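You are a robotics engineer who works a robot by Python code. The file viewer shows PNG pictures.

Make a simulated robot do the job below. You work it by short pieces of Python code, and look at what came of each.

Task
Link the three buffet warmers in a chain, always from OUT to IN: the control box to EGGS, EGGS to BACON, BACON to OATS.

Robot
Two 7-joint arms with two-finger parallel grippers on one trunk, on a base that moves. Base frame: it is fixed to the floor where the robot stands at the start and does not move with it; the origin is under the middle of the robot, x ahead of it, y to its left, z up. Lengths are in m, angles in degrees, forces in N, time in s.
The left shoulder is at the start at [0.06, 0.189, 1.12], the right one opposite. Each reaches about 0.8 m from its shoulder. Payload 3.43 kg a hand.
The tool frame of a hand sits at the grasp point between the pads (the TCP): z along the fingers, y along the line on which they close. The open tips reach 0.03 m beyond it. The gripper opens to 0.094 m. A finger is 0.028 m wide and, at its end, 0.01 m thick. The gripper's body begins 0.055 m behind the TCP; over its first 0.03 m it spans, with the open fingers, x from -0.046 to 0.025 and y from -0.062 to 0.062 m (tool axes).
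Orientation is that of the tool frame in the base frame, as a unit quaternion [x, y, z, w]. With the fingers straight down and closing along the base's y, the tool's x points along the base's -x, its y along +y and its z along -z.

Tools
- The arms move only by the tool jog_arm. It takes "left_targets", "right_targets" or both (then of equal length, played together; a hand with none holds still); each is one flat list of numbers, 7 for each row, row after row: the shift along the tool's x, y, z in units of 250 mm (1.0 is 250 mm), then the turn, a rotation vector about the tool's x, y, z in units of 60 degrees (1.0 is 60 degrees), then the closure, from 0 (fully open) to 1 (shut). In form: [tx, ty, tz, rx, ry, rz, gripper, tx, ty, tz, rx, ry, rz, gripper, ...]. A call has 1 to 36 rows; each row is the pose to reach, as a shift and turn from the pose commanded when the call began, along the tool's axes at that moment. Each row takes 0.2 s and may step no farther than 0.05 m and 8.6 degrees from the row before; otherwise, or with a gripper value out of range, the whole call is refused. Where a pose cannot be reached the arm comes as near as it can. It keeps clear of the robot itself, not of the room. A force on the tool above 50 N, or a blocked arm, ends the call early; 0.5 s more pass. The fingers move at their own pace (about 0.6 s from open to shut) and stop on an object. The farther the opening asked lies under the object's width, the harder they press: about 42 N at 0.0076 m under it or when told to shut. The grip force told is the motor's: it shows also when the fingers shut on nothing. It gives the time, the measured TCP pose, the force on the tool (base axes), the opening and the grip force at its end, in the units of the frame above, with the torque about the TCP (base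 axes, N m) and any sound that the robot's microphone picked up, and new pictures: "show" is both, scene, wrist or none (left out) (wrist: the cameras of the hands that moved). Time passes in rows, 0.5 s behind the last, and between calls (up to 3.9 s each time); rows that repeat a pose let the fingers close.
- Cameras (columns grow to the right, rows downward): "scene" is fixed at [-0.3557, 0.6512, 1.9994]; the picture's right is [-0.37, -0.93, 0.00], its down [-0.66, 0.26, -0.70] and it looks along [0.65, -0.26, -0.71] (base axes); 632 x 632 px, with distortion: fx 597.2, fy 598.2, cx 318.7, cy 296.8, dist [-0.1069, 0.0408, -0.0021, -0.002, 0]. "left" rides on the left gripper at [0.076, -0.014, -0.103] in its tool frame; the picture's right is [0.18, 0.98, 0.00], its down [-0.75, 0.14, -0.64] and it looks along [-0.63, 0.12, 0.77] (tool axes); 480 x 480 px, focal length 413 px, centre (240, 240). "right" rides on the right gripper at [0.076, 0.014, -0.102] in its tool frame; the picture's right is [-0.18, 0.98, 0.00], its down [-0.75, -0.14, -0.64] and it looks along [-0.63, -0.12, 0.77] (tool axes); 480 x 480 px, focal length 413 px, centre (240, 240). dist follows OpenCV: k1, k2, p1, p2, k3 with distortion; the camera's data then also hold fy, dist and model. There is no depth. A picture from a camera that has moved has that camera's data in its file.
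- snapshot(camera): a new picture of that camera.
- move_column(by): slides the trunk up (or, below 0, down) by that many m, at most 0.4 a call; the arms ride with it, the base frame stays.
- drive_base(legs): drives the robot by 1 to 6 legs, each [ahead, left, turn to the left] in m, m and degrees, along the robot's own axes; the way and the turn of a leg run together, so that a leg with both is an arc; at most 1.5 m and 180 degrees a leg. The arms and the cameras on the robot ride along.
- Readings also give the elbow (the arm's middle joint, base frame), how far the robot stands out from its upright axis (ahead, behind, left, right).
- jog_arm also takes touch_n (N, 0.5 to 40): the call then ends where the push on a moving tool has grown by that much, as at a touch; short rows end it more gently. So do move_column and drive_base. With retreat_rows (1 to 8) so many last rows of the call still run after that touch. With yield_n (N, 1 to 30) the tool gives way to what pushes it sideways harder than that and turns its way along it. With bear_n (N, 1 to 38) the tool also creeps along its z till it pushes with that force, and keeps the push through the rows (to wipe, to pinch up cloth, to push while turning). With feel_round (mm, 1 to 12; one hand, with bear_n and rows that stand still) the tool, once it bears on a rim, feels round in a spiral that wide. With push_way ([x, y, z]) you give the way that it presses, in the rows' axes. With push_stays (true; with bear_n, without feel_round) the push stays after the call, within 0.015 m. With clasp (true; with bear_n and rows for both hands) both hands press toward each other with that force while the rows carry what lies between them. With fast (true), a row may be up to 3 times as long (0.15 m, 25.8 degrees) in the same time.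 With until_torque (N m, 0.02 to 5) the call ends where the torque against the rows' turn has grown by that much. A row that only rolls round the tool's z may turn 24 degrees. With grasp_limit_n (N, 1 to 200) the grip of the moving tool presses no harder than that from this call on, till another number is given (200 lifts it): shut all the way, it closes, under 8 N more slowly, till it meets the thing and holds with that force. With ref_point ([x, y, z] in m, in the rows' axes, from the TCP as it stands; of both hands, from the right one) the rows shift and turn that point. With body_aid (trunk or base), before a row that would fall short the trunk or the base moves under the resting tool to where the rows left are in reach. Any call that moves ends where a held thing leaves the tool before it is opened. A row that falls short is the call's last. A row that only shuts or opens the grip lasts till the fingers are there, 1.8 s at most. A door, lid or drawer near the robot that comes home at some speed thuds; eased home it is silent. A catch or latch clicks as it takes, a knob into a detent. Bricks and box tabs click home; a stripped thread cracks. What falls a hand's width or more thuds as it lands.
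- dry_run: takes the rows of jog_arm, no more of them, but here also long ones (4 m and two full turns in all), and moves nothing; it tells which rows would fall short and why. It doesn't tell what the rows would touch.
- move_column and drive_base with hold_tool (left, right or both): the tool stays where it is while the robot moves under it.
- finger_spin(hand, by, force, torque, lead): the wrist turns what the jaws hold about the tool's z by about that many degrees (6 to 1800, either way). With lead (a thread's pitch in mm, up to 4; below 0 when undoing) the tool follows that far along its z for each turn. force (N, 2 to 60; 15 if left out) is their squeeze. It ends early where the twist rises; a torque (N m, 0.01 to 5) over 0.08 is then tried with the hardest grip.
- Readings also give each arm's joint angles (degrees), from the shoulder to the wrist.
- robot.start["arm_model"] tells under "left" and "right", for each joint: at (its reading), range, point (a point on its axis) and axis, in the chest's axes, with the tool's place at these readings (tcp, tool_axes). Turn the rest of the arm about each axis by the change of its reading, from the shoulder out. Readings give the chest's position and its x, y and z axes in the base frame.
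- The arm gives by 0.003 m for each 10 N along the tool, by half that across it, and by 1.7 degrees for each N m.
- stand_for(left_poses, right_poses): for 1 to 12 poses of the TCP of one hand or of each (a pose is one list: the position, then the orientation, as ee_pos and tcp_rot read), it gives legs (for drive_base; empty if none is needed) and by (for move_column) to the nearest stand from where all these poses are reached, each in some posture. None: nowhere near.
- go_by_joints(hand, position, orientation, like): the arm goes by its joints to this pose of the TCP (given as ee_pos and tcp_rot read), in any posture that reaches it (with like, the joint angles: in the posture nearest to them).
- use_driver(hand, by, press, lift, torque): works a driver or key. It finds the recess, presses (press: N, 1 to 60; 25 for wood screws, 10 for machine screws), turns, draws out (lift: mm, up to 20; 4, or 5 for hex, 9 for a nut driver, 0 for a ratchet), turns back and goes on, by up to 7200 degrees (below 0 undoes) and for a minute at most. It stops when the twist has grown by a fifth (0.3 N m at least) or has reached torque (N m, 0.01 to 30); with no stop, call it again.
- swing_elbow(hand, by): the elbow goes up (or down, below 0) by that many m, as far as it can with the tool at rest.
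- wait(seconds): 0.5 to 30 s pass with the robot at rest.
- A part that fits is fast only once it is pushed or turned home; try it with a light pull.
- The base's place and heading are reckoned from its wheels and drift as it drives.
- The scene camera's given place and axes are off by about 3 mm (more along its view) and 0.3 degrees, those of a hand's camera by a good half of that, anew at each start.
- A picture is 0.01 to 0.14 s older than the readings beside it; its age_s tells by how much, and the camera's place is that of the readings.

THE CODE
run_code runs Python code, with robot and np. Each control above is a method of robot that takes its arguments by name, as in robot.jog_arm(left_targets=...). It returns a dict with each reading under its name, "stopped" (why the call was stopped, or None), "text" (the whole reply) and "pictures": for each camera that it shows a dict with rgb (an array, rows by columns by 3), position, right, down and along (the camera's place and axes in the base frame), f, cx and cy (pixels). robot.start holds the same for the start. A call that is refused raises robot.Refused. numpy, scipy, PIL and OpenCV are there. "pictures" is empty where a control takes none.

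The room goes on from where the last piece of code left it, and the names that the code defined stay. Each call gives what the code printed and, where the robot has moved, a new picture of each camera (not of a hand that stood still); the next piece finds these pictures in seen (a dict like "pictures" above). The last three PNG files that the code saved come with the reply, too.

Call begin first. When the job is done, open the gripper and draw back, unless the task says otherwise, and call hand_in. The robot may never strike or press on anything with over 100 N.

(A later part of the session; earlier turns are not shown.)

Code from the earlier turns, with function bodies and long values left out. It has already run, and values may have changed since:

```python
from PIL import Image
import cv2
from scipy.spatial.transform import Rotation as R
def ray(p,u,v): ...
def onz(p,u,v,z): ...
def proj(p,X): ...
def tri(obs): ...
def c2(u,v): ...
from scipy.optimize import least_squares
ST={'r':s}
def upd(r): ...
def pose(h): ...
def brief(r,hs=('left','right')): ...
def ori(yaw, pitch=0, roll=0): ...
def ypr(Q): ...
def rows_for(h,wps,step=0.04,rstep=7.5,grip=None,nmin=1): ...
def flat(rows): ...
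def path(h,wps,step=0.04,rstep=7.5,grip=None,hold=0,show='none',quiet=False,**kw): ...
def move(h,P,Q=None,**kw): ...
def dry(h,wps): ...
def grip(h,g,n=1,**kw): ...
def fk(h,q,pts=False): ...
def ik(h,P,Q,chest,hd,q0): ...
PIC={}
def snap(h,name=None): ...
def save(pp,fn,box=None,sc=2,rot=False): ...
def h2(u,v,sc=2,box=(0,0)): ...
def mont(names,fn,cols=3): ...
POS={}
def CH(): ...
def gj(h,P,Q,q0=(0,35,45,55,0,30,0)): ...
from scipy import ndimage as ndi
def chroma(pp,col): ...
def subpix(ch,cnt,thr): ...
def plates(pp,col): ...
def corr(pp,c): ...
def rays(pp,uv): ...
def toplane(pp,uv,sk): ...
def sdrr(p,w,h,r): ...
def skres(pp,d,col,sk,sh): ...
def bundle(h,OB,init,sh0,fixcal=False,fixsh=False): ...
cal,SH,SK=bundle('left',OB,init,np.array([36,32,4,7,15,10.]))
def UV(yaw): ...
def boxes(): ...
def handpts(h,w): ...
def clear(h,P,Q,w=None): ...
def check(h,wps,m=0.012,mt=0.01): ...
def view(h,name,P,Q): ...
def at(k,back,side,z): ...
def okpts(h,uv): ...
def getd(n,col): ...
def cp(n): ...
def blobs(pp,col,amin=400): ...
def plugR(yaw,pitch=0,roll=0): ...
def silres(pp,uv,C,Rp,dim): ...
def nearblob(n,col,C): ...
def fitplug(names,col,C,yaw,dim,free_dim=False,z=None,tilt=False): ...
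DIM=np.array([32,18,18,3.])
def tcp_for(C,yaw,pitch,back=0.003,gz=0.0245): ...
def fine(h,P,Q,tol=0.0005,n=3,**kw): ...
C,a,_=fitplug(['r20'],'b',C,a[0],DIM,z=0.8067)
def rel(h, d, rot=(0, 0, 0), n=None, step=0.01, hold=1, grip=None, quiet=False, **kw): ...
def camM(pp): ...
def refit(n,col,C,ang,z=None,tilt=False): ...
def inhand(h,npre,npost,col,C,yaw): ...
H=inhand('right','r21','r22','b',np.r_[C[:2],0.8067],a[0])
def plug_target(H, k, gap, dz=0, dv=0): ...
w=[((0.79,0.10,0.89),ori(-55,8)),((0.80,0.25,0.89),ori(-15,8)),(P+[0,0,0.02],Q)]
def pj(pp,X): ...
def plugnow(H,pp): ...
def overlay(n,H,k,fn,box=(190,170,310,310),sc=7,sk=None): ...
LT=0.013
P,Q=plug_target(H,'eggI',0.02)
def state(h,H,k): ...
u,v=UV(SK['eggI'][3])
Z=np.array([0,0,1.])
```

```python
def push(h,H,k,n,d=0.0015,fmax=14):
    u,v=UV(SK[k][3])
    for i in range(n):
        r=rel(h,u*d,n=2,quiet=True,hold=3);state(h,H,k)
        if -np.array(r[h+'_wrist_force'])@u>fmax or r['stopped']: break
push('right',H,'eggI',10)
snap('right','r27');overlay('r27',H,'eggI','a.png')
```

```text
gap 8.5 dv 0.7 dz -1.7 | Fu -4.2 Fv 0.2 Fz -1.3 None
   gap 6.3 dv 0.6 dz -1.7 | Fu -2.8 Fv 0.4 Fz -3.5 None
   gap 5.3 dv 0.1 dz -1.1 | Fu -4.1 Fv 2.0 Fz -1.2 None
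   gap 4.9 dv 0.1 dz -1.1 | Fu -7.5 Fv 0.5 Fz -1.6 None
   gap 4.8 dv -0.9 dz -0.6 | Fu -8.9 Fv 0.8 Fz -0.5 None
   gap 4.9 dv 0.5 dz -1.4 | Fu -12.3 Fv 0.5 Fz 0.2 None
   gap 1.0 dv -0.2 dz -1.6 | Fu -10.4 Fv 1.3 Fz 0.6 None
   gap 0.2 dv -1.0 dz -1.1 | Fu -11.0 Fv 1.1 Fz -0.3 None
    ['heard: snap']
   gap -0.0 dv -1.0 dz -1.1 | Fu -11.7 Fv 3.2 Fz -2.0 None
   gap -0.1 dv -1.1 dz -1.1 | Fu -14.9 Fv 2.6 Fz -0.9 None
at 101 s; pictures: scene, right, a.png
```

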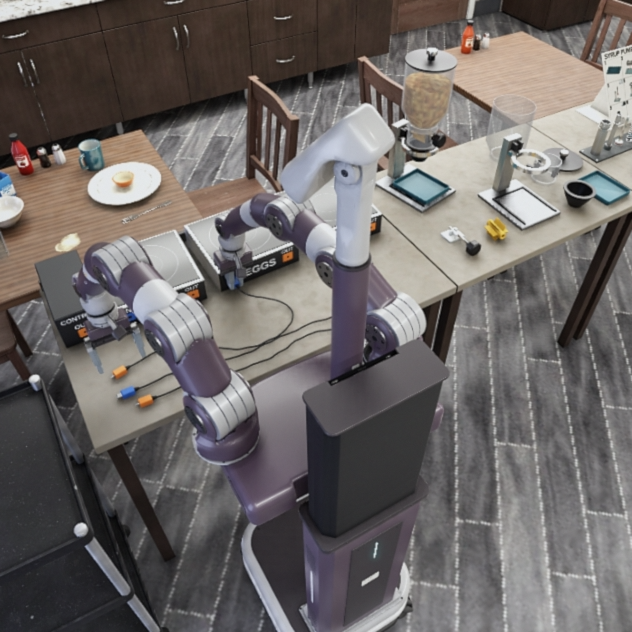

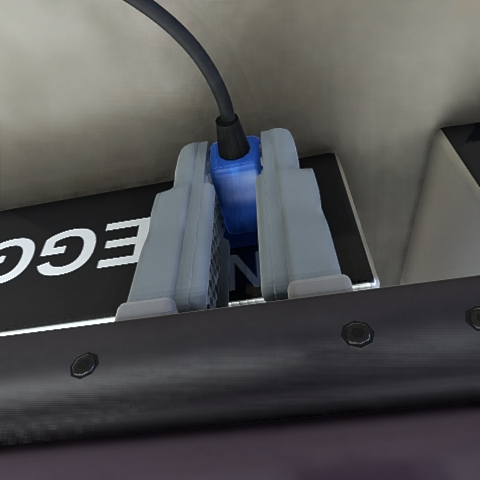

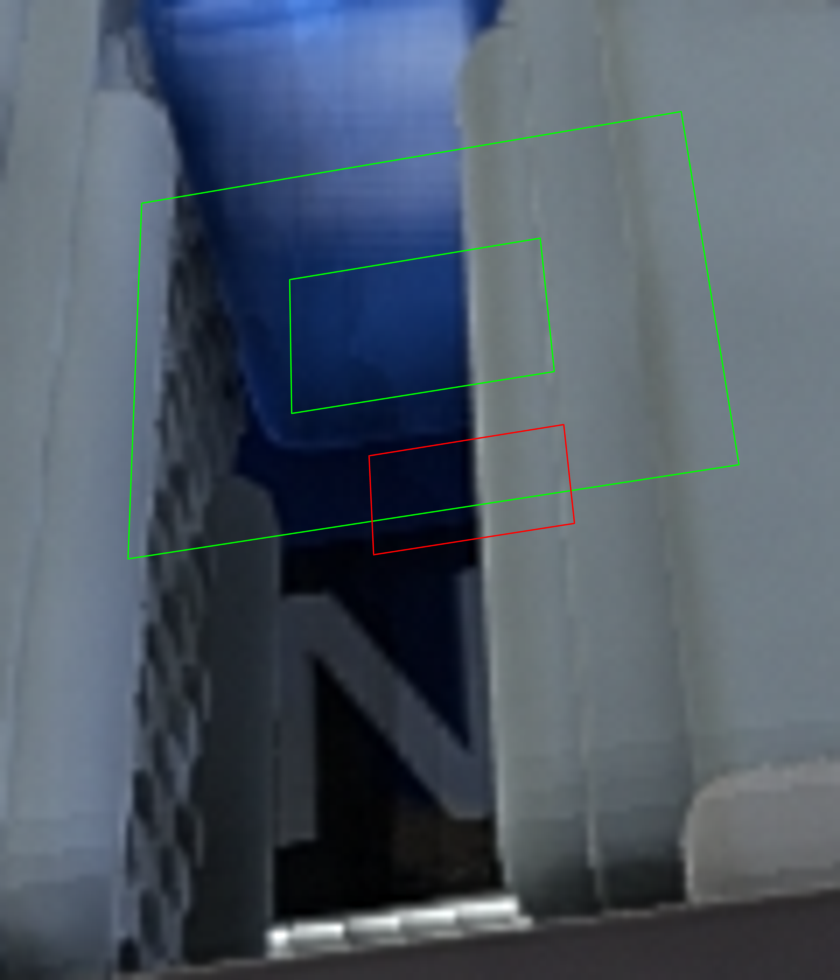

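```python
def relax(h,H,k,pull=2.5):
    u,v=UV(SK[k][3])
    for i in range(12):
        F=np.array(ST['r'][h+'_wrist_force'])@u
        if F>pull: break
        d=0.002 if F<-5 else 0.001
        rel(h,-u*d,n=2,quiet=True,hold=3);state(h,H,k)
relax('right',H,'eggI')
```

```text
gap -0.1 dv -1.0 dz -1.1 | Fu -13.0 Fv 0.4 Fz -2.3 None
   gap -0.2 dv -1.0 dz -1.2 | Fu -6.3 Fv 2.7 Fz -0.9 None
   gap -0.3 dv -1.0 dz -1.3 | Fu -2.1 Fv 0.9 Fz -2.9 None
   gap -0.2 dv -0.9 dz -1.4 | Fu 2.9 Fv 1.8 Fz -3.3 None
at 105 s; pictures: scene
```

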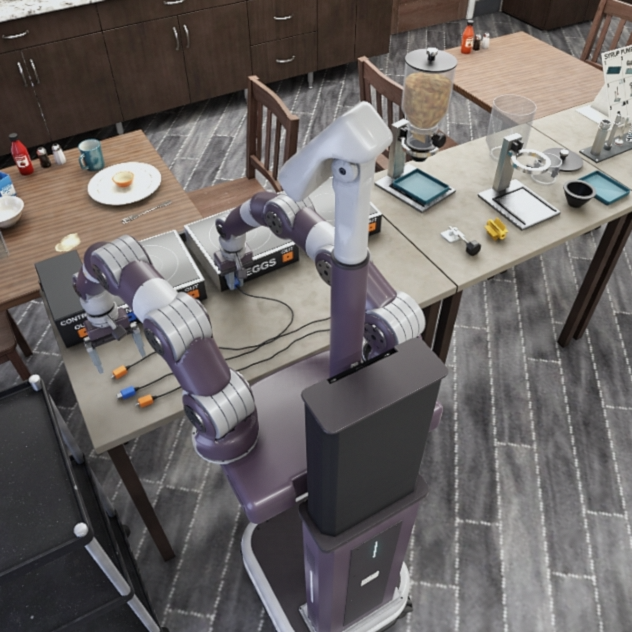

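```python
rel('right',u*0.0006,quiet=True,hold=3);state('right',H,'eggI')
grip('right',0.5,2)
rel('right',-u*0.012+Z*0.05,step=0.01)
grip('right',0)
view('right','r28',at('eggI',0.055,-0.04,0.915),ori(50,5))
save(PIC['r28'],'a.png',(120,60,380,300),4)
```

```text
gap -0.2 dv -1.0 dz -1.4 | Fu 0.4 Fv 2.3 Fz -3.1 None
t 107.4 stopped: None
  right [0.8523 0.4247 0.8583] ypr [9.1 7.3 0.1] F [0.8, 0.2, 0.2] M [-0.01, -0.02, -0.01] w 0.0467 g 0.0 q [-14.4, 61.1, 5.3, 65.3, -2.3, 41.1, 15.2]
t 109.1 stopped: None
  right [0.8416 0.4223 0.9096] ypr [9.1 7.3 0.1] F [0.4, -0.5, -0.2] M [-0.01, 0.01, 0.01] w 0.0467 g 0.0 q [-14.7, 53.2, 5.2, 70.4, -2.2, 44.1, 15.4]
t 109.9 stopped: None
  right [0.8412 0.4219 0.9096] ypr [ 9.2  7.6 -0.1] F [0.9, 0.2, 0.5] M [-0.04, 0.04, 0.01] w 0.0939 g 0.0 q [-14.8, 52.9, 5.3, 70.8, -2.8, 43.6, 16.0]
Traceback (most recent call last):
  File "code28", line 6, in <module>
    view('right','r28',at('eggI',0.055,-0.04,0.915),ori(50,5))
    ~~~~^^^^^^^^^^^^^^^^^^^^^^^^^^^^^^^^^^^^^^^^^^^^^^^^^^^^^^
  File "code15", line 37, in view
    c=check(h,[(P,Q)])
  File "code15", line 34, in check
    assert worst[0][0]>m and worst[1]>mt,worst
           ^^^^^^^^^^^^^^^^^^^^^^^^^^^^^
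AssertionError: ((0.008, 'eggI'), 0.0807)
at 110 s; pictures: scene, right
```

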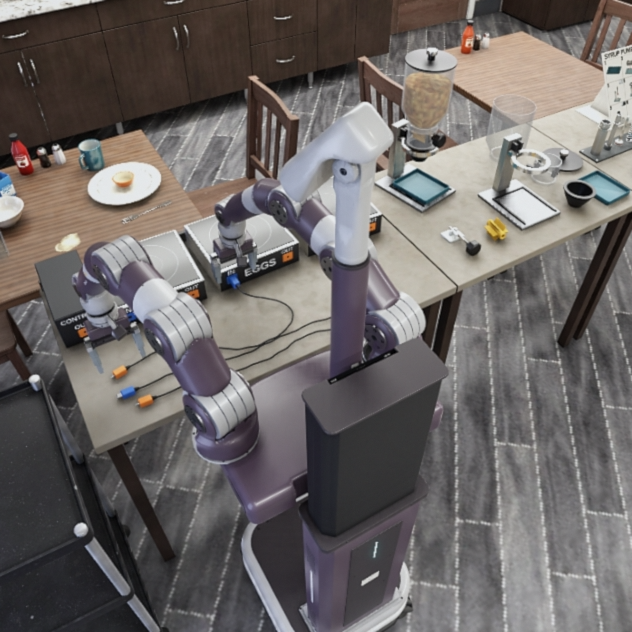

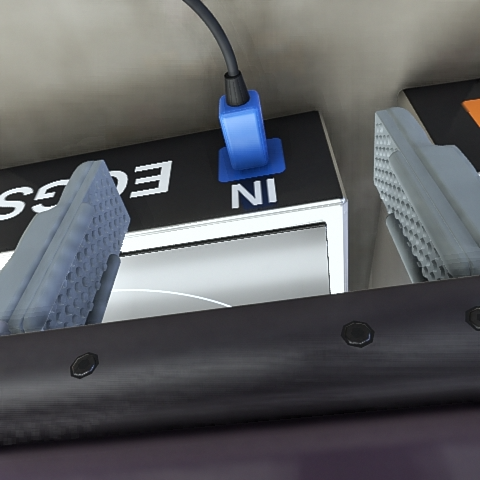

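```python
TZ=0.80
rel('right',Z*0.025)
view('right','r28',at('eggI',0.03,0.02,0.935),ori(75,0))
save(PIC['r28'],'a.png',(120,0,380,240),4)
view('right','r29',(0.73,0.12,0.93),ori(0,0))
pp=cp('l1')
for nm,q in (('ctl top',h2(380,545)),('ctl bottom R',h2(417,251)),('ctl bottom L',h2(742,307))): print(nm,toplane(pp,np.array(q),SK['ctlO']))
view('left','l18',(0.68,0.77,0.89),ori(50,0))
view('left','l19',(0.675,0.78,0.88),ori(100,5))
mont(['l18','l19'],'b.png',2)
```

```text
t 110.9 stopped: None
  right [0.8415 0.4232 0.9343] ypr [ 9.2  7.6 -0.1] F [0.1, -0.2, 0.3] M [0.04, -0.02, -0.01] w 0.0939 g 0.0 q [-14.9, 50.8, 4.5, 71.1, -2.7, 46.1, 15.9]
STOP t: 112.4
left_ee_pos: [0.6614, 0.7655, 0.8999]
left_tcp_rot: [-0.069, 0.994, -0.009, -0.087]
left_wrist_force: [0.6, 0.2, 0.1]
left_moment: [-0.03, 0.0, 0.02]
left_width: 0.0942
left_grip_force: 0.1
left_joint angles: [15.5, 32.1, 31.1, 75.4, -3.0, 50.9, -13.8]
left_elbow: [0.5096, 0.6855, 1.2864]
right_ee_pos: [0.8398, 0.4358, 0.9332]
right_tcp_rot: [-0.447, 0.894, 0.003, 0.024]
right_wrist_force: [-0.2, -0.4, 0.8]
right_moment: [0.0, 0.03, -0.01]
right_width: 0.0939
right_grip_force: 0.1
right_joint angles: [-15.2, 55.6, 2.3, 64.1, 0.6, 55.1, -29.7]
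right_elbow: [0.6017, 0.3315, 1.2554]
right hand out of reach, approached as far as the arm can: row 7 (row 7: joint 6 at its end (1 is at the shoulder); short by 0.004 m and 7.0 degrees)
right joints allow a turn about the tool's z of: [200.0, -140.0]
trunk travel left (down, up): [-0.681, 0.309]
robot x, y, heading: [0.2554, 0.3917, 8.6]
stands out: [0.639, 0.255, 0.37, 0.268]
chest position: [0.2573, 0.3952, 1.1081]
chest axes: [[0.9893, 0.146, -0.0024], [-0.146, 0.9893, -0.0009], [0.0023, 0.0013, 1.0]]
Traceback (most recent call last):
  File "code29", line 4, in <module>
    view('right','r28',at('eggI',0.03,0.02,0.935),ori(75,0))
    ~~~~^^^^^^^^^^^^^^^^^^^^^^^^^^^^^^^^^^^^^^^^^^^^^^^^^^^^
  File "code15", line 39, in view
    if r['stopped'] or np.linalg.norm(r[h+'_wrist_force'])>5 or 'short' in r['text']: print('STOP',r['text']);raise Exception('stopped')
                                                                                                              ^^^^^^^^^^^^^^^^^^^^^^^^^^
Exception: stopped
at 112 s; pictures: scene, right
```

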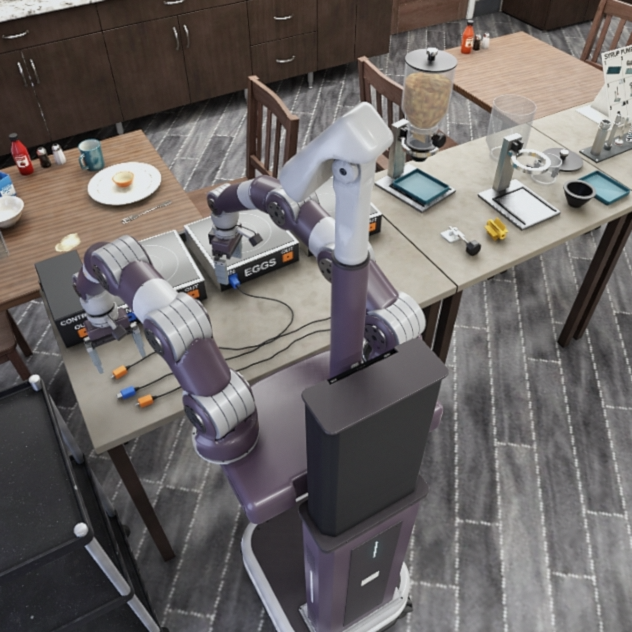

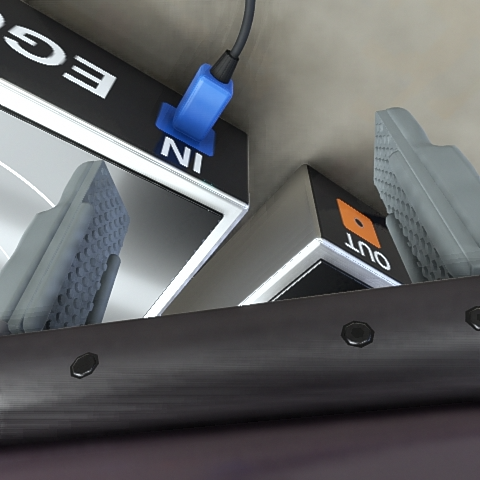

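```python
snap('right','r28');save(PIC['r28'],'a.png',(130,30,290,190),6)
view('right','r29',(0.73,0.12,0.93),ori(0,3))
pp=cp('l1')
for nm,q in (('ctl top',h2(380,545)),('ctl bottom R',h2(417,251)),('ctl bottom L',h2(742,307))): print(nm,toplane(pp,np.array(q),SK['ctlO']))
view('left','l18',(0.68,0.77,0.89),ori(50,0))
view('left','l19',(0.675,0.78,0.88),ori(100,5))
mont(['l18','l19'],'b.png',2)
```

```text
r29 [0.7261 0.1196 0.9311] [-0.1  3.2 -0.1] [23.0, 26.0, 17.7, 102.5, 1.5, 30.6, -15.7] ((0.0245, 'eggI'), 0.0993)
ctl top [[-58.0366  73.7169]]
ctl bottom R [[-59.4707 -33.1514]]
ctl bottom L [[ 57.9305 -34.1008]]
l18 [0.6788 0.769  0.891 ] [49.9  0.3  0. ] [16.3, 28.9, 34.5, 78.2, 0.1, 38.0, 25.2] ((0.0801, 'ctlO'), 0.06)
l19 [0.6758 0.7793 0.8794] [100.2   4.8  -0. ] [15.6, 29.6, 36.0, 77.5, -7.9, 36.0, 82.6] ((0.0768, 'bacI'), 0.0489)
at 119 s; pictures: scene, right, left, a.png, b.png
```

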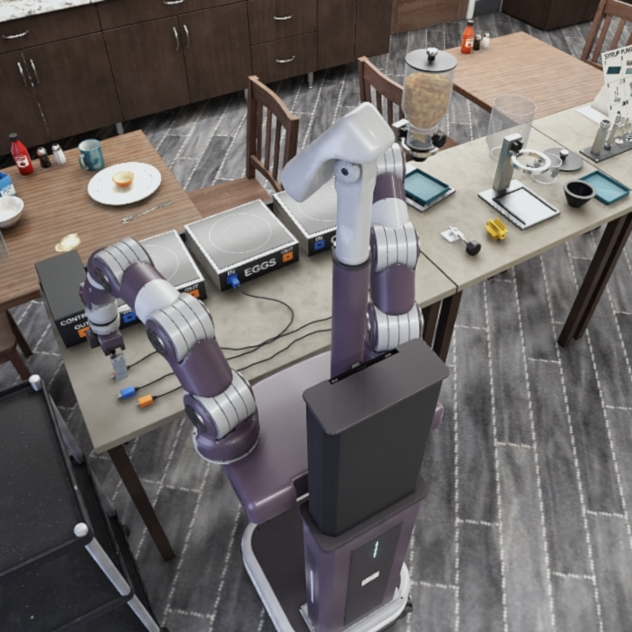

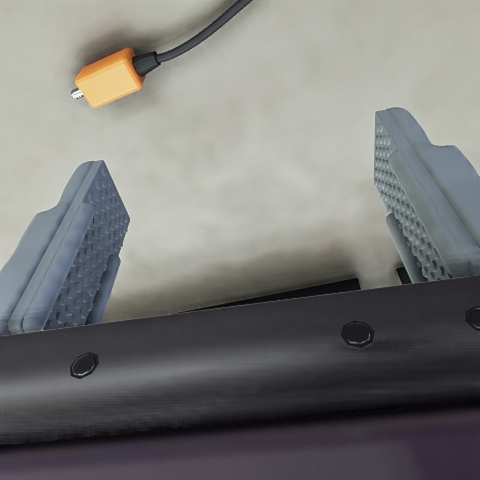

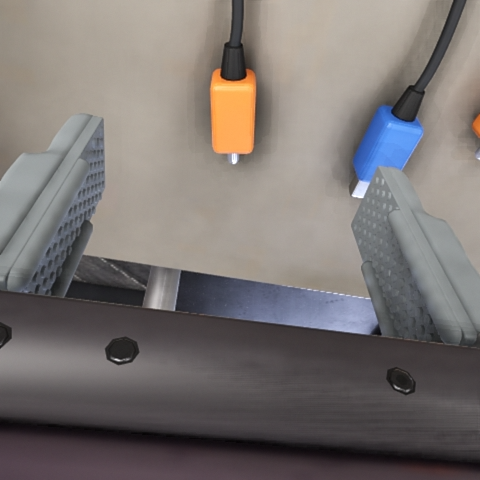

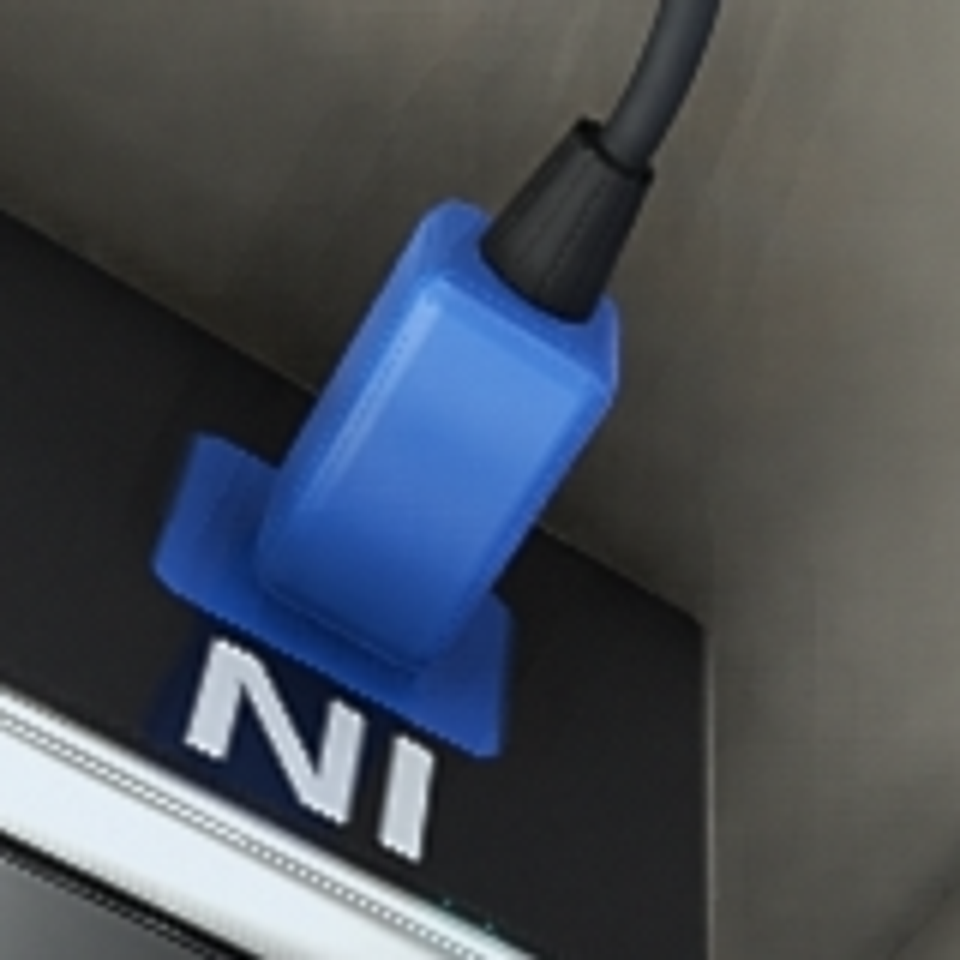

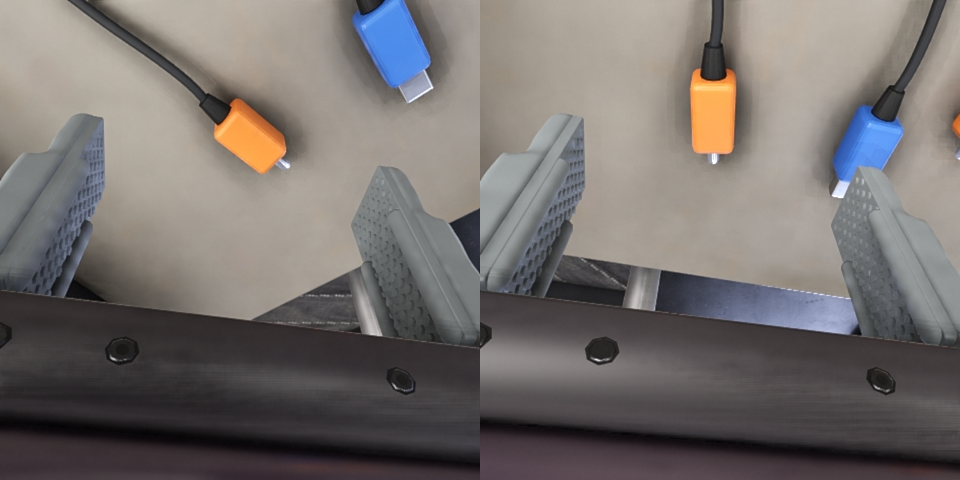

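```python
def boxes():
    B=[]
    for k,off,w,top in (('ctlO',0,0.12,0.914),('bacI',-0.09,0.255,0.88),('eggI',-0.09,0.255,0.88),('oatI',-0.09,0.255,0.88)):
        u,v=UV(SK[k][3]);B.append((k,SK[k][:3]+v*off,u,v,w,top))
    return B
C0=onz(cp('l19'),233,115,0.807);print(C0)
C,a,_=fitplug(['l18','l19'],'o',C0,108,DIM)
def pre_tcp(C,yaw,pitch,back=0.003):
    # TCP with the tip centre 'back' behind the plug centre and the lowest finger corner on the table
    u,v=UV(yaw);Q=ori(yaw,pitch);t=np.radians(pitch)
    P=np.array(C)-u*(back+0.03*np.sin(t));P[2]=TZ+0.03*np.cos(t)+0.014*np.sin(t);return P,Q
P,Q=pre_tcp(C,a[0],18,0.002)
print(P,dry('left',[(P+[0,0,0.03],Q),(P,Q)]))
move('left',P+[0,0,0.03],Q,grip=0.52,hold=3)
snap('left','l20');POS['l20']=pose('left')
C,a,_=fitplug(['l20'],'o',C,a[0],DIM,z=C[2])
```

```text
[0.6768 0.7826 0.807 ]
o C [677.7 781.5 807.1] ypr [110.3   0.    0. ] dim [32. 18. 18.  3.] rms 0.095
[0.6816 0.7709 0.8329] every row is in reach
t 120.2 stopped: None
  left [0.6808 0.7728 0.8657] ypr [110.5  18.    0.3] F [0.1, 0.5, -0.7] M [-0.02, -0.04, -0.01] w 0.0453 g 0.0 q [8.2, 32.7, 38.7, 72.9, -28.3, 40.5, 116.3]
o C [676.4 781.2 806.6] ypr [110.5  -0.    0. ] dim [32. 18. 18.  3.] rms 0.102
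at 120 s; pictures: scene, left
```

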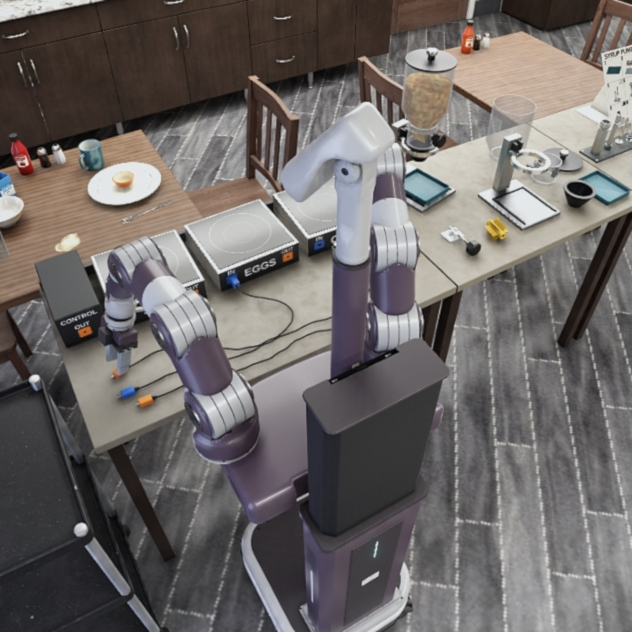

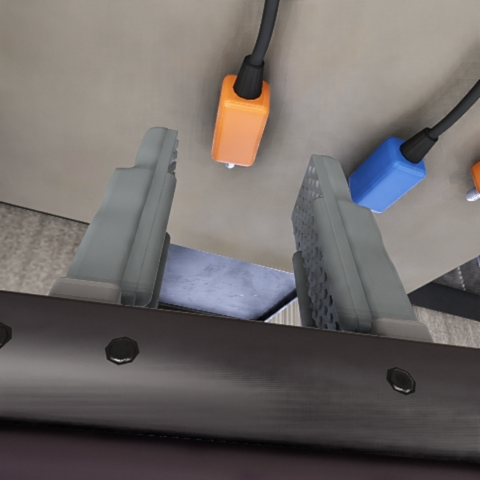

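```python
CNT=[30]
def nm(h):
    CNT[0]+=1;return h[0]+str(CNT[0])
def shot(h):
    n=nm(h);snap(h,n);POS[n]=pose(h);return n
def inhand(h,npre,npost,col,C,yaw):
    C1,a1,_=fitplug([npre],col,C,yaw,DIM,z=C[2])
    p0,p1=cp(npre),cp(npost);T=camM(p1)@camM(p0).T
    C1=T@(C1-p0['position'])+p1['position']
    P,Q=POS[npost];y=ypr(Q)
    C2,a2=refit(npost,col,C1,[y[0],0,0]);a2[0]=y[0]
    H=dict(col=col,ct=Q.inv().apply(C2-P),Rt=Q.inv()*plugR(*a2),cc=camM(p1).T@(C2-p1['position']),Rc=camM(p1).T@plugR(*a2).as_matrix())
    print('plug in tool',(H['ct']*1000).round(1),'ang',a2.round(1),y.round(1));return H
def pick(h,col,C,yaw,pitch,back):
    P,Q=pre_tcp(C,yaw,pitch,back)
    move(h,P+[0,0,0.007],Q,step=0.008,hold=2)
    r=rel(h,-Z*0.012,step=0.0012,touch_n=3,hold=0)
    assert r['stopped'] and abs(pose(h)[0][2]-P[2])<0.004,'touch height'
    rel(h,Z*0.0007,hold=2,quiet=True)
    n0=shot(h)
    grip(h,0.75);grip(h,1.0,2)
    n1=shot(h)
    rel(h,Z*0.04,hold=2)
    n2=shot(h)
    H=inhand(h,n0,n1,col,C,yaw)
    box=(170,100,310,280)
    Image.fromarray(np.hstack([np.array(Image.fromarray(PIC[n]['rgb']).crop(box).resize((560,720),Image.BICUBIC)) for n in (n0,n1,n2)])).save('a.png')
    return H
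H=pick('left','o',np.r_[C[:2],0.807],a[0],18,0.002)
```

```text
t 121.6 stopped: None
  left [0.6817 0.769  0.8379] ypr [110.5  18.    0.3] F [0.3, -0.9, 0.3] M [0.02, 0.0, -0.04] w 0.0453 g 0.1 q [7.9, 36.1, 39.9, 70.9, -29.7, 38.2, 118.5]
t 123.3 stopped: stopped in row 6 (left hand): the force on the tool changed by as much as was asked; the commanded pose now lies on the row's line, as far along as the tool got
  left [0.681  0.7695 0.8322] ypr [110.5  18.    0.1] F [0.1, -0.9, -0.4] M [0.01, 0.01, 0.02] w 0.0453 g 0.1 q [7.8, 36.8, 40.0, 70.5, -29.9, 38.0, 118.8]
t 124.6 stopped: None
  left [0.6813 0.7689 0.8338] ypr [110.5  18.1   0.1] F [-1.0, 0.6, 0.6] M [-0.03, -0.01, 0.0] w 0.023 g 0.0 q [7.7, 36.4, 40.1, 70.8, -29.9, 38.1, 118.9]
t 125.4 stopped: None
  left [0.6812 0.7693 0.834 ] ypr [110.4  18.1  -0.2] F [-1.0, 0.4, 2.4] M [0.01, 0.02, -0.01] w 0.0169 g 41.9 q [7.7, 36.2, 40.4, 70.9, -30.3, 37.7, 119.3]
t 126.7 stopped: None
  left [0.6813 0.7678 0.8745] ypr [110.4  18.1  -0.2] F [-0.2, -0.4, -0.2] M [-0.01, 0.05, -0.02] w 0.0167 g 42.1 q [7.7, 30.9, 38.8, 73.9, -28.0, 41.1, 116.4]
o C [676.6 781.2 806.9] ypr [110.5  -0.   -0. ] dim [32. 18. 18.  3.] rms 0.075
refit [-2.78 -0.31 -0.01  0.33  0.    0.  ] used 110 of 147
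plug in tool [-5.2  1.8 30.1] ang [110.4   0.    0. ] [110.4  18.1  -0.2]
at 127 s; pictures: scene, left, a.png
```

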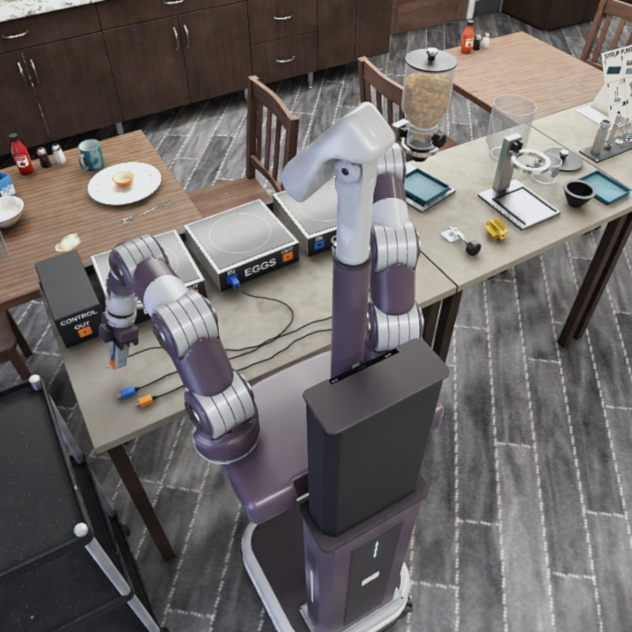

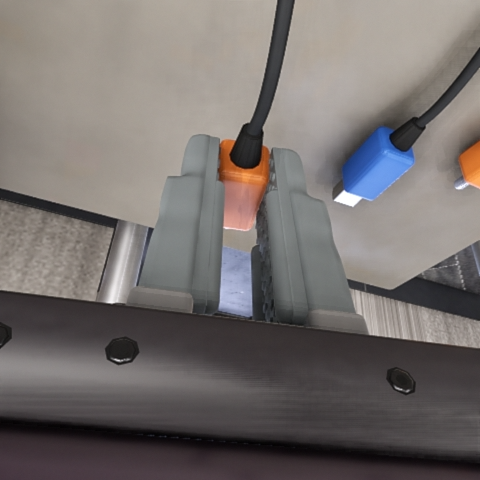

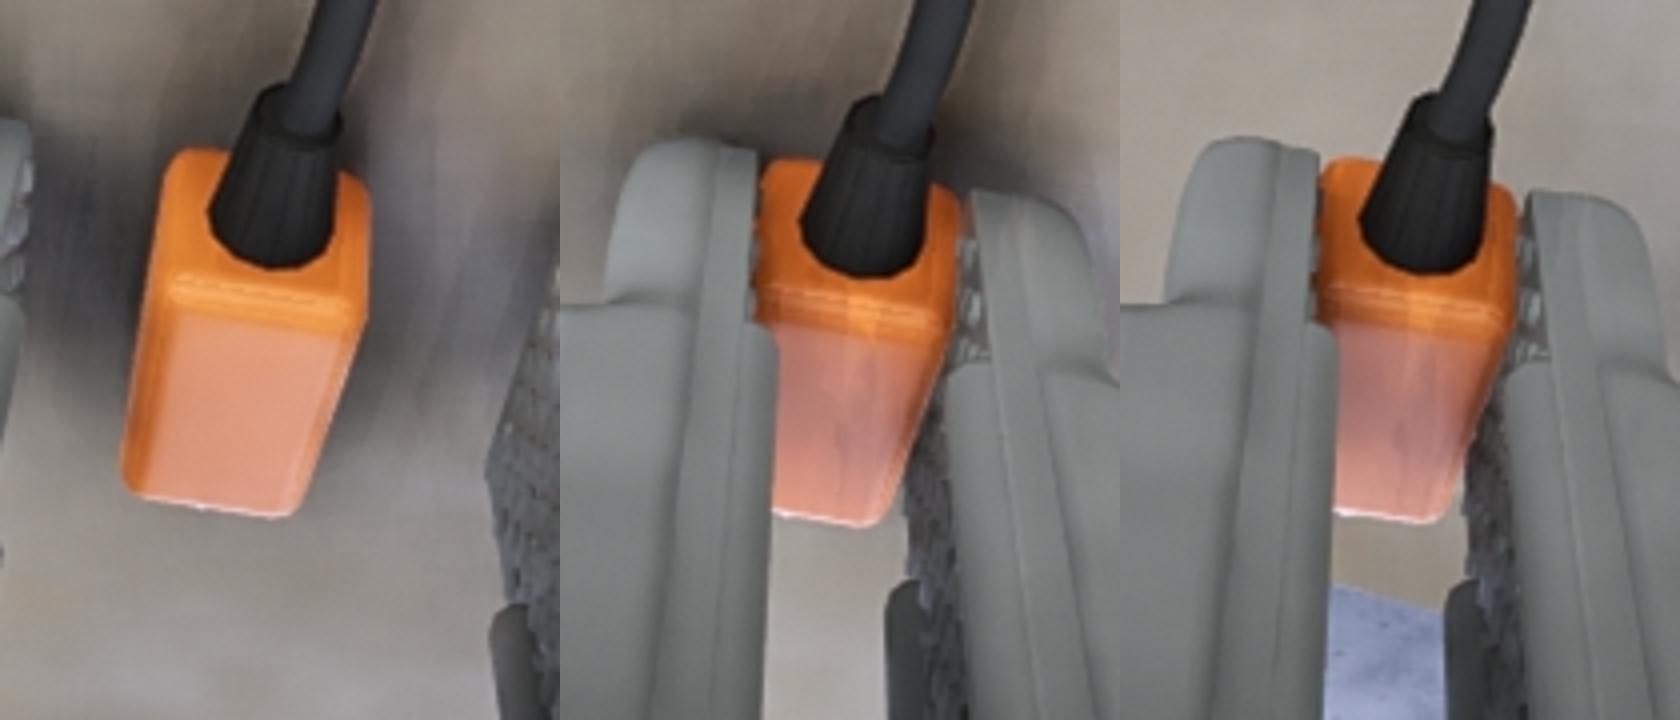

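```python
P,Q=plug_target(H,'ctlO',0.045)
print(P,ypr(Q))
w=[((0.69,0.79,0.885),ori(70,6)),((0.72,0.82,0.885),ori(8.7,6)),(P+[0,0,0.01],Q)]
print(check('left',w),clear('left',*plug_target(H,'ctlO',0.0)))
path('left',w,step=0.02,rstep=5,hold=2)
P,Q=plug_target(H,'ctlO',0.035)
move('left',P,Q,hold=3)
n=shot('left');state('left',H,'ctlO');overlay(n,H,'ctlO','a.png',box=(180,170,300,310))
```

```text
[0.75   0.8331 0.8592] [ 8.6719 18.0762 -0.2013]
((0.0527, 'ctlO'), 0.0363) ((0.0077, 'ctlO'), 0.0263)
t 133.0 stopped: None
  left [0.7477 0.8332 0.8688] ypr [ 8.5 17.8 -0.2] F [0.0, -0.5, -1.0] M [-0.01, 0.05, -0.01] w 0.0167 g 41.5 q [22.2, 39.2, 31.8, 69.0, 16.7, 24.3, -36.3]
t 133.9 stopped: None
  left [0.7616 0.8345 0.8577] ypr [ 8.5 18.1 -0.5] F [-0.2, -0.4, 0.2] M [0.02, 0.0, -0.01] w 0.0167 g 41.8 q [21.7, 42.9, 30.6, 65.7, 16.9, 24.8, -35.8]
   gap 33.3 dv -0.5 dz -1.5 | Fu -0.3 Fv -0.4 Fz 0.2 None
at 134 s; pictures: scene, left, a.png
```

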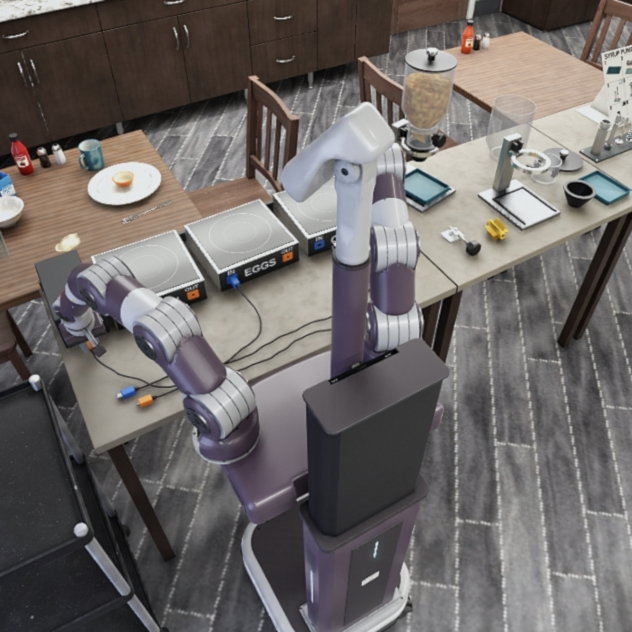

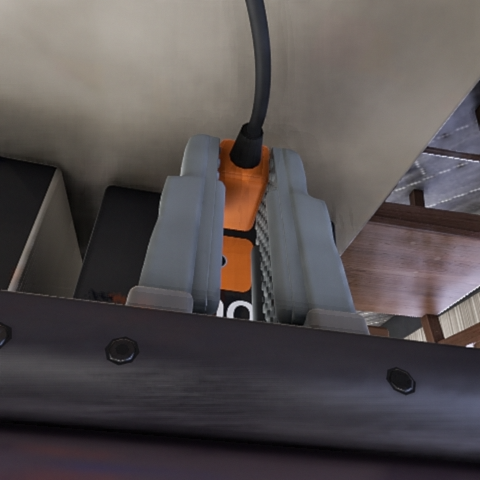

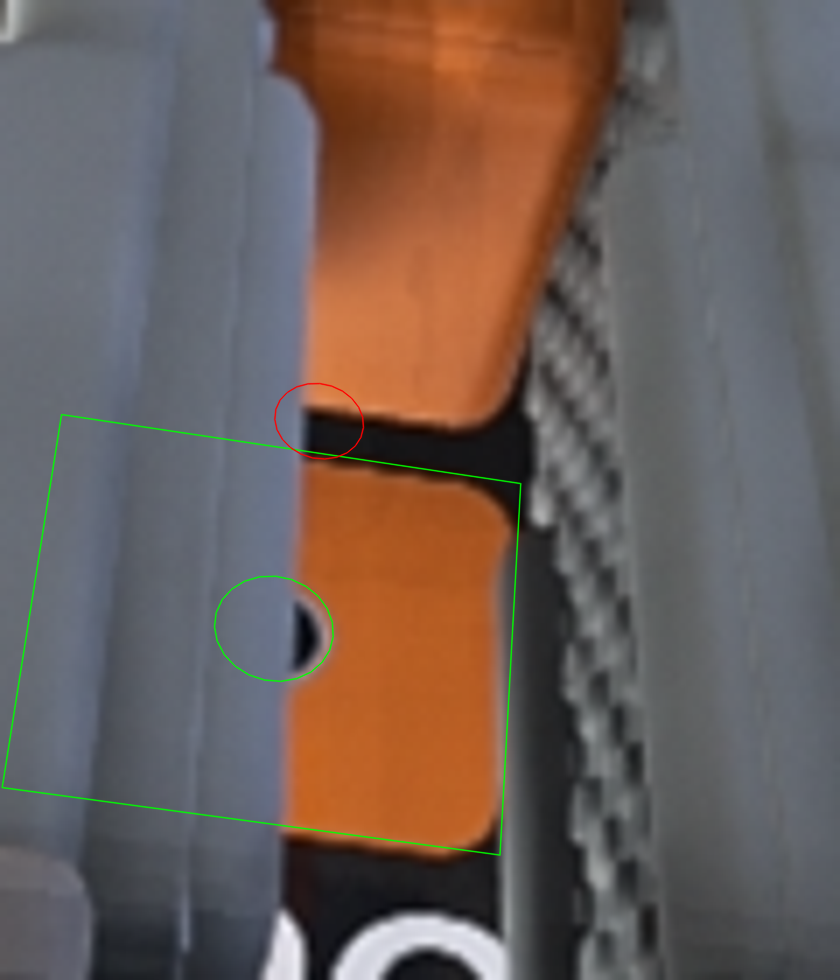

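```python
def sockfit(n,k,H):
    pp=cp(n);col='o' if k[-1]=='O' else 'b';sk=SK[k].copy();u,v=UV(sk[3])
    ch=ndi.gaussian_filter(chroma(pp,col),0.6);lum=ndi.gaussian_filter(pp['rgb'].astype(float).max(2),0.6)
    W,Hh,r=SH[:3];S=[]
    for t in np.linspace(-1,1,41):
        for sg in (1,-1):
            S.append(((t*(W/2-r),sg*Hh/2),(0,sg)));S.append(((sg*W/2,t*(Hh/2-r)),(sg,0)))
    for t in np.linspace(0,2*np.pi,40,endpoint=False):
        c,s_=np.cos(t),np.sin(t);S.append(((np.sign(c)*(W/2-r)+r*c,np.sign(s_)*(Hh/2-r)+r*s_),(c,s_)))
    ts=np.linspace(-2.2,2.2,45);E=[]
    for q,m in S:
        X=[sk[:3]+(v*(q[0]+m[0]*t)+Z*(q[1]+m[1]*t))/1000 for t in (ts[0],ts[-1])]
        a,b=pj(pp,X[0]),pj(pp,X[1]);L=a+(b-a)*np.linspace(0,1,45)[:,None]
        c=ndi.map_coordinates(ch,[L[:,1],L[:,0]],order=1);l=ndi.map_coordinates(lum,[L[:,1],L[:,0]],order=1)
        if c[0]<45 or l[-4:].max()>48 or abs(c[-1])>22: continue
        th=(c[:3].mean()+c[-3:].mean())/2;kk=np.where((c[:-1]>th)&(c[1:]<=th))[0]
        if len(kk)!=1: continue
        j=kk[0];E.append(L[j]+(L[j+1]-L[j])*(c[j]-th)/(c[j]-c[j+1]))
    Eh=[]
    if col=='o': Sh=[((np.cos(t)*SH[3]/2,np.sin(t)*SH[3]/2),(np.cos(t),np.sin(t))) for t in np.linspace(0,2*np.pi,40,endpoint=False)]
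    else: Sh=[x for t in np.linspace(-.8,.8,13) for sg in (1,-1) for x in (((t*SH[4]/2,sg*SH[5]/2),(0,sg)),((sg*SH[4]/2,t*SH[5]/2),(sg,0)))]
    for q,m in Sh:
        X=[sk[:3]+(v*(q[0]+m[0]*t)+Z*(q[1]+m[1]*t))/1000 for t in (2.2,-2.6)]
        a,b=pj(pp,X[0]),pj(pp,X[1]);L=a+(b-a)*np.linspace(0,1,45)[:,None]
        c=ndi.map_coordinates(ch,[L[:,1],L[:,0]],order=1);l=ndi.map_coordinates(lum,[L[:,1],L[:,0]],order=1)
        if c[0]<55 or l[-3:].min()>55: continue
        th=(c[:3].mean()+c[-3:].mean())/2;kk=np.where((c[:-1]>th)&(c[1:]<=th))[0]
        if len(kk)!=1: continue
        j=kk[0];Eh.append(L[j]+(L[j+1]-L[j])*(c[j]-th)/(c[j]-c[j+1]))
    d=dict(out=np.array(E).reshape(-1,2),hole=np.array(Eh).reshape(-1,2))
    def f(x): return np.r_[0.3*np.arcsinh(skres(pp,d,col,np.r_[sk[:3]+(u*x[0]+v*x[1]+Z*x[2])/1000,sk[3]],SH)/0.3)/0.5,x/0.9]
    x=least_squares(f,np.zeros(3)).x;sk[:3]+=(u*x[0]+v*x[1]+Z*x[2])/1000
    C,Rp=plugnow(H,pp);e=(C+Rp.apply([0.016,0,0])-sk[:3])*1000;et=(C+Rp.apply([0.027,0,0])-sk[:3])*1000
    out=np.array([-(e@u),et@v,et[2]])
    print('sockfit pts',len(E),len(Eh),'shift',x.round(2),'=> gap,dv,dz',out.round(2),'plug ypr',(Rp.as_euler('ZYX',degrees=True)-[sk[3],0,0]).round(1));return out,sk
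def recheck(n,H):
    pp=cp(n);C,Rp=plugnow(H,pp);e=Rp.as_euler('ZYX',degrees=True)*[1,-1,1]
    C2,a2=refit(n,H['col'],C,e);print('  in plug axes',(Rp.inv().apply(C2-C)*1000).round(2))
o,sk=sockfit(n,'ctlO',H)
a0=np.array(Image.fromarray(PIC['l33']['rgb']).crop((200,110,300,250)).resize((700,980),Image.BICUBIC));a1=np.array(Image.fromarray(PIC[n]['rgb']).crop((200,110,300,250)).resize((700,980),Image.BICUBIC))
Image.fromarray(np.hstack([a0,a1])).save('a.png')
```

```text
sockfit pts 77 0 shift [ 0.11 -0.88  0.57] => gap,dv,dz [35.68  0.53 -2.73] plug ypr [-0.2 -0.  -0.3]
at 134 s; pictures: a.png
```

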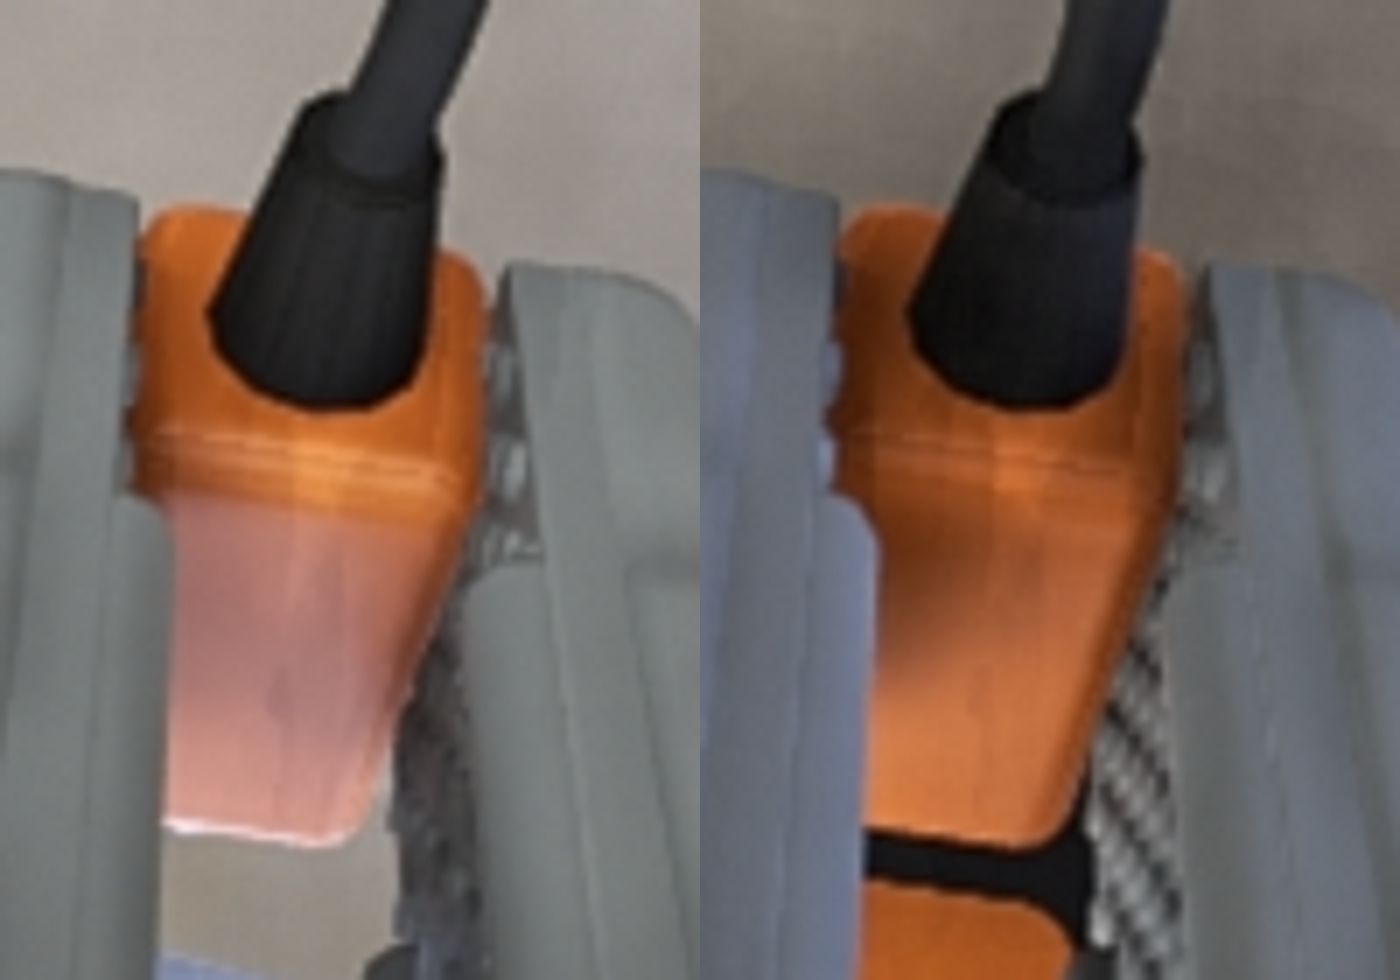

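```python
for hh in 'lr':
    L=[];A=[]
    for k_ in POS:
        if k_[0]==hh and k_ in PIC:
            P,Q=POS[k_];pp=PIC[k_];L.append(Q.inv().apply(pp['position']-P)*1000);A.append((Q.inv()*R.from_matrix(camM(pp))))
    L=np.array(L);Am=R.concatenate(A).mean();print(hh,L.mean(0),L.std(0),np.degrees((Am.inv()*R.concatenate(A)).as_rotvec()).std(0))
    print(L[-6:].round(1))
for k_ in ('r24','r25','r26','r27'):
    pp=cp(k_);print(k_,pp['position'],POS.get(k_,[0])[0])
```

```text
l [  76.5395  -14.219  -101.6199] [1.1212 0.9328 0.7794] [0.0817 0.0652 0.066 ]
[[  73.7  -14.  -102.1]
 [  76.9  -13.4 -100. ]
 [  76.   -13.9 -102.8]
 [  75.6  -14.3 -102.4]
 [  75.6  -14.4 -100.5]
 [  78.   -14.1 -102.3]]
r [  75.8068   14.4324 -102.9287] [0.9603 1.0085 0.6301] [0.1012 0.087  0.0768]
[[  76.6   14.9 -103.3]
 [  76.9   13.9 -102.7]
 [  76.1   15.2 -103.5]
 [  74.9   13.2 -102.7]
 [  75.9   14.6 -103. ]
 [  76.3   14.  -102.3]]
r24 [0.7254 0.4182 0.9508] [0.8159 0.4196 0.8609]
r25 [0.7422 0.4207 0.9517] [0.8331 0.4212 0.8609]
r26 [0.7541 0.4227 0.9512] 0
r27 [0.7637 0.4246 0.9519] 0
at 134 s; pictures: none, as the robot has not moved
```

```python
def servo(h,H,k,o,gap):
    u,v=UV(SK[k][3])
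    rel(h,(u*(o[0]-gap)-v*o[1]-Z*o[2])/1000,step=0.004,hold=3,quiet=True)
    n=shot(h);o,sk=sockfit(n,k,H);state(h,H,k);return n,o,sk
n,o,sk=servo('left',H,'ctlO',o,26)
overlay(n,H,'ctlO','a.png',box=(180,170,300,310),sk=sk)
n,o,sk=servo('left',H,'ctlO',o,17)
overlay(n,H,'ctlO','b.png',box=(180,170,300,310),sk=sk)
```

```text
sockfit pts 0 12 shift [ 0.75 -0.41  1.14] => gap,dv,dz [24.34 -1.35 -0.24] plug ypr [-0.2 -0.  -0.2]
   gap 23.4 dv -0.6 dz 2.1 | Fu -0.2 Fv -0.3 Fz 0.1 None
sockfit pts 24 0 shift [ 0.63 -1.45  0.9 ] => gap,dv,dz [17.88  3.35  0.92] plug ypr [-0.1  0.  -0.2]
   gap 15.3 dv -0.6 dz 2.4 | Fu 0.4 Fv -0.3 Fz -0.1 None
at 136 s; pictures: scene, left, a.png, b.png
```

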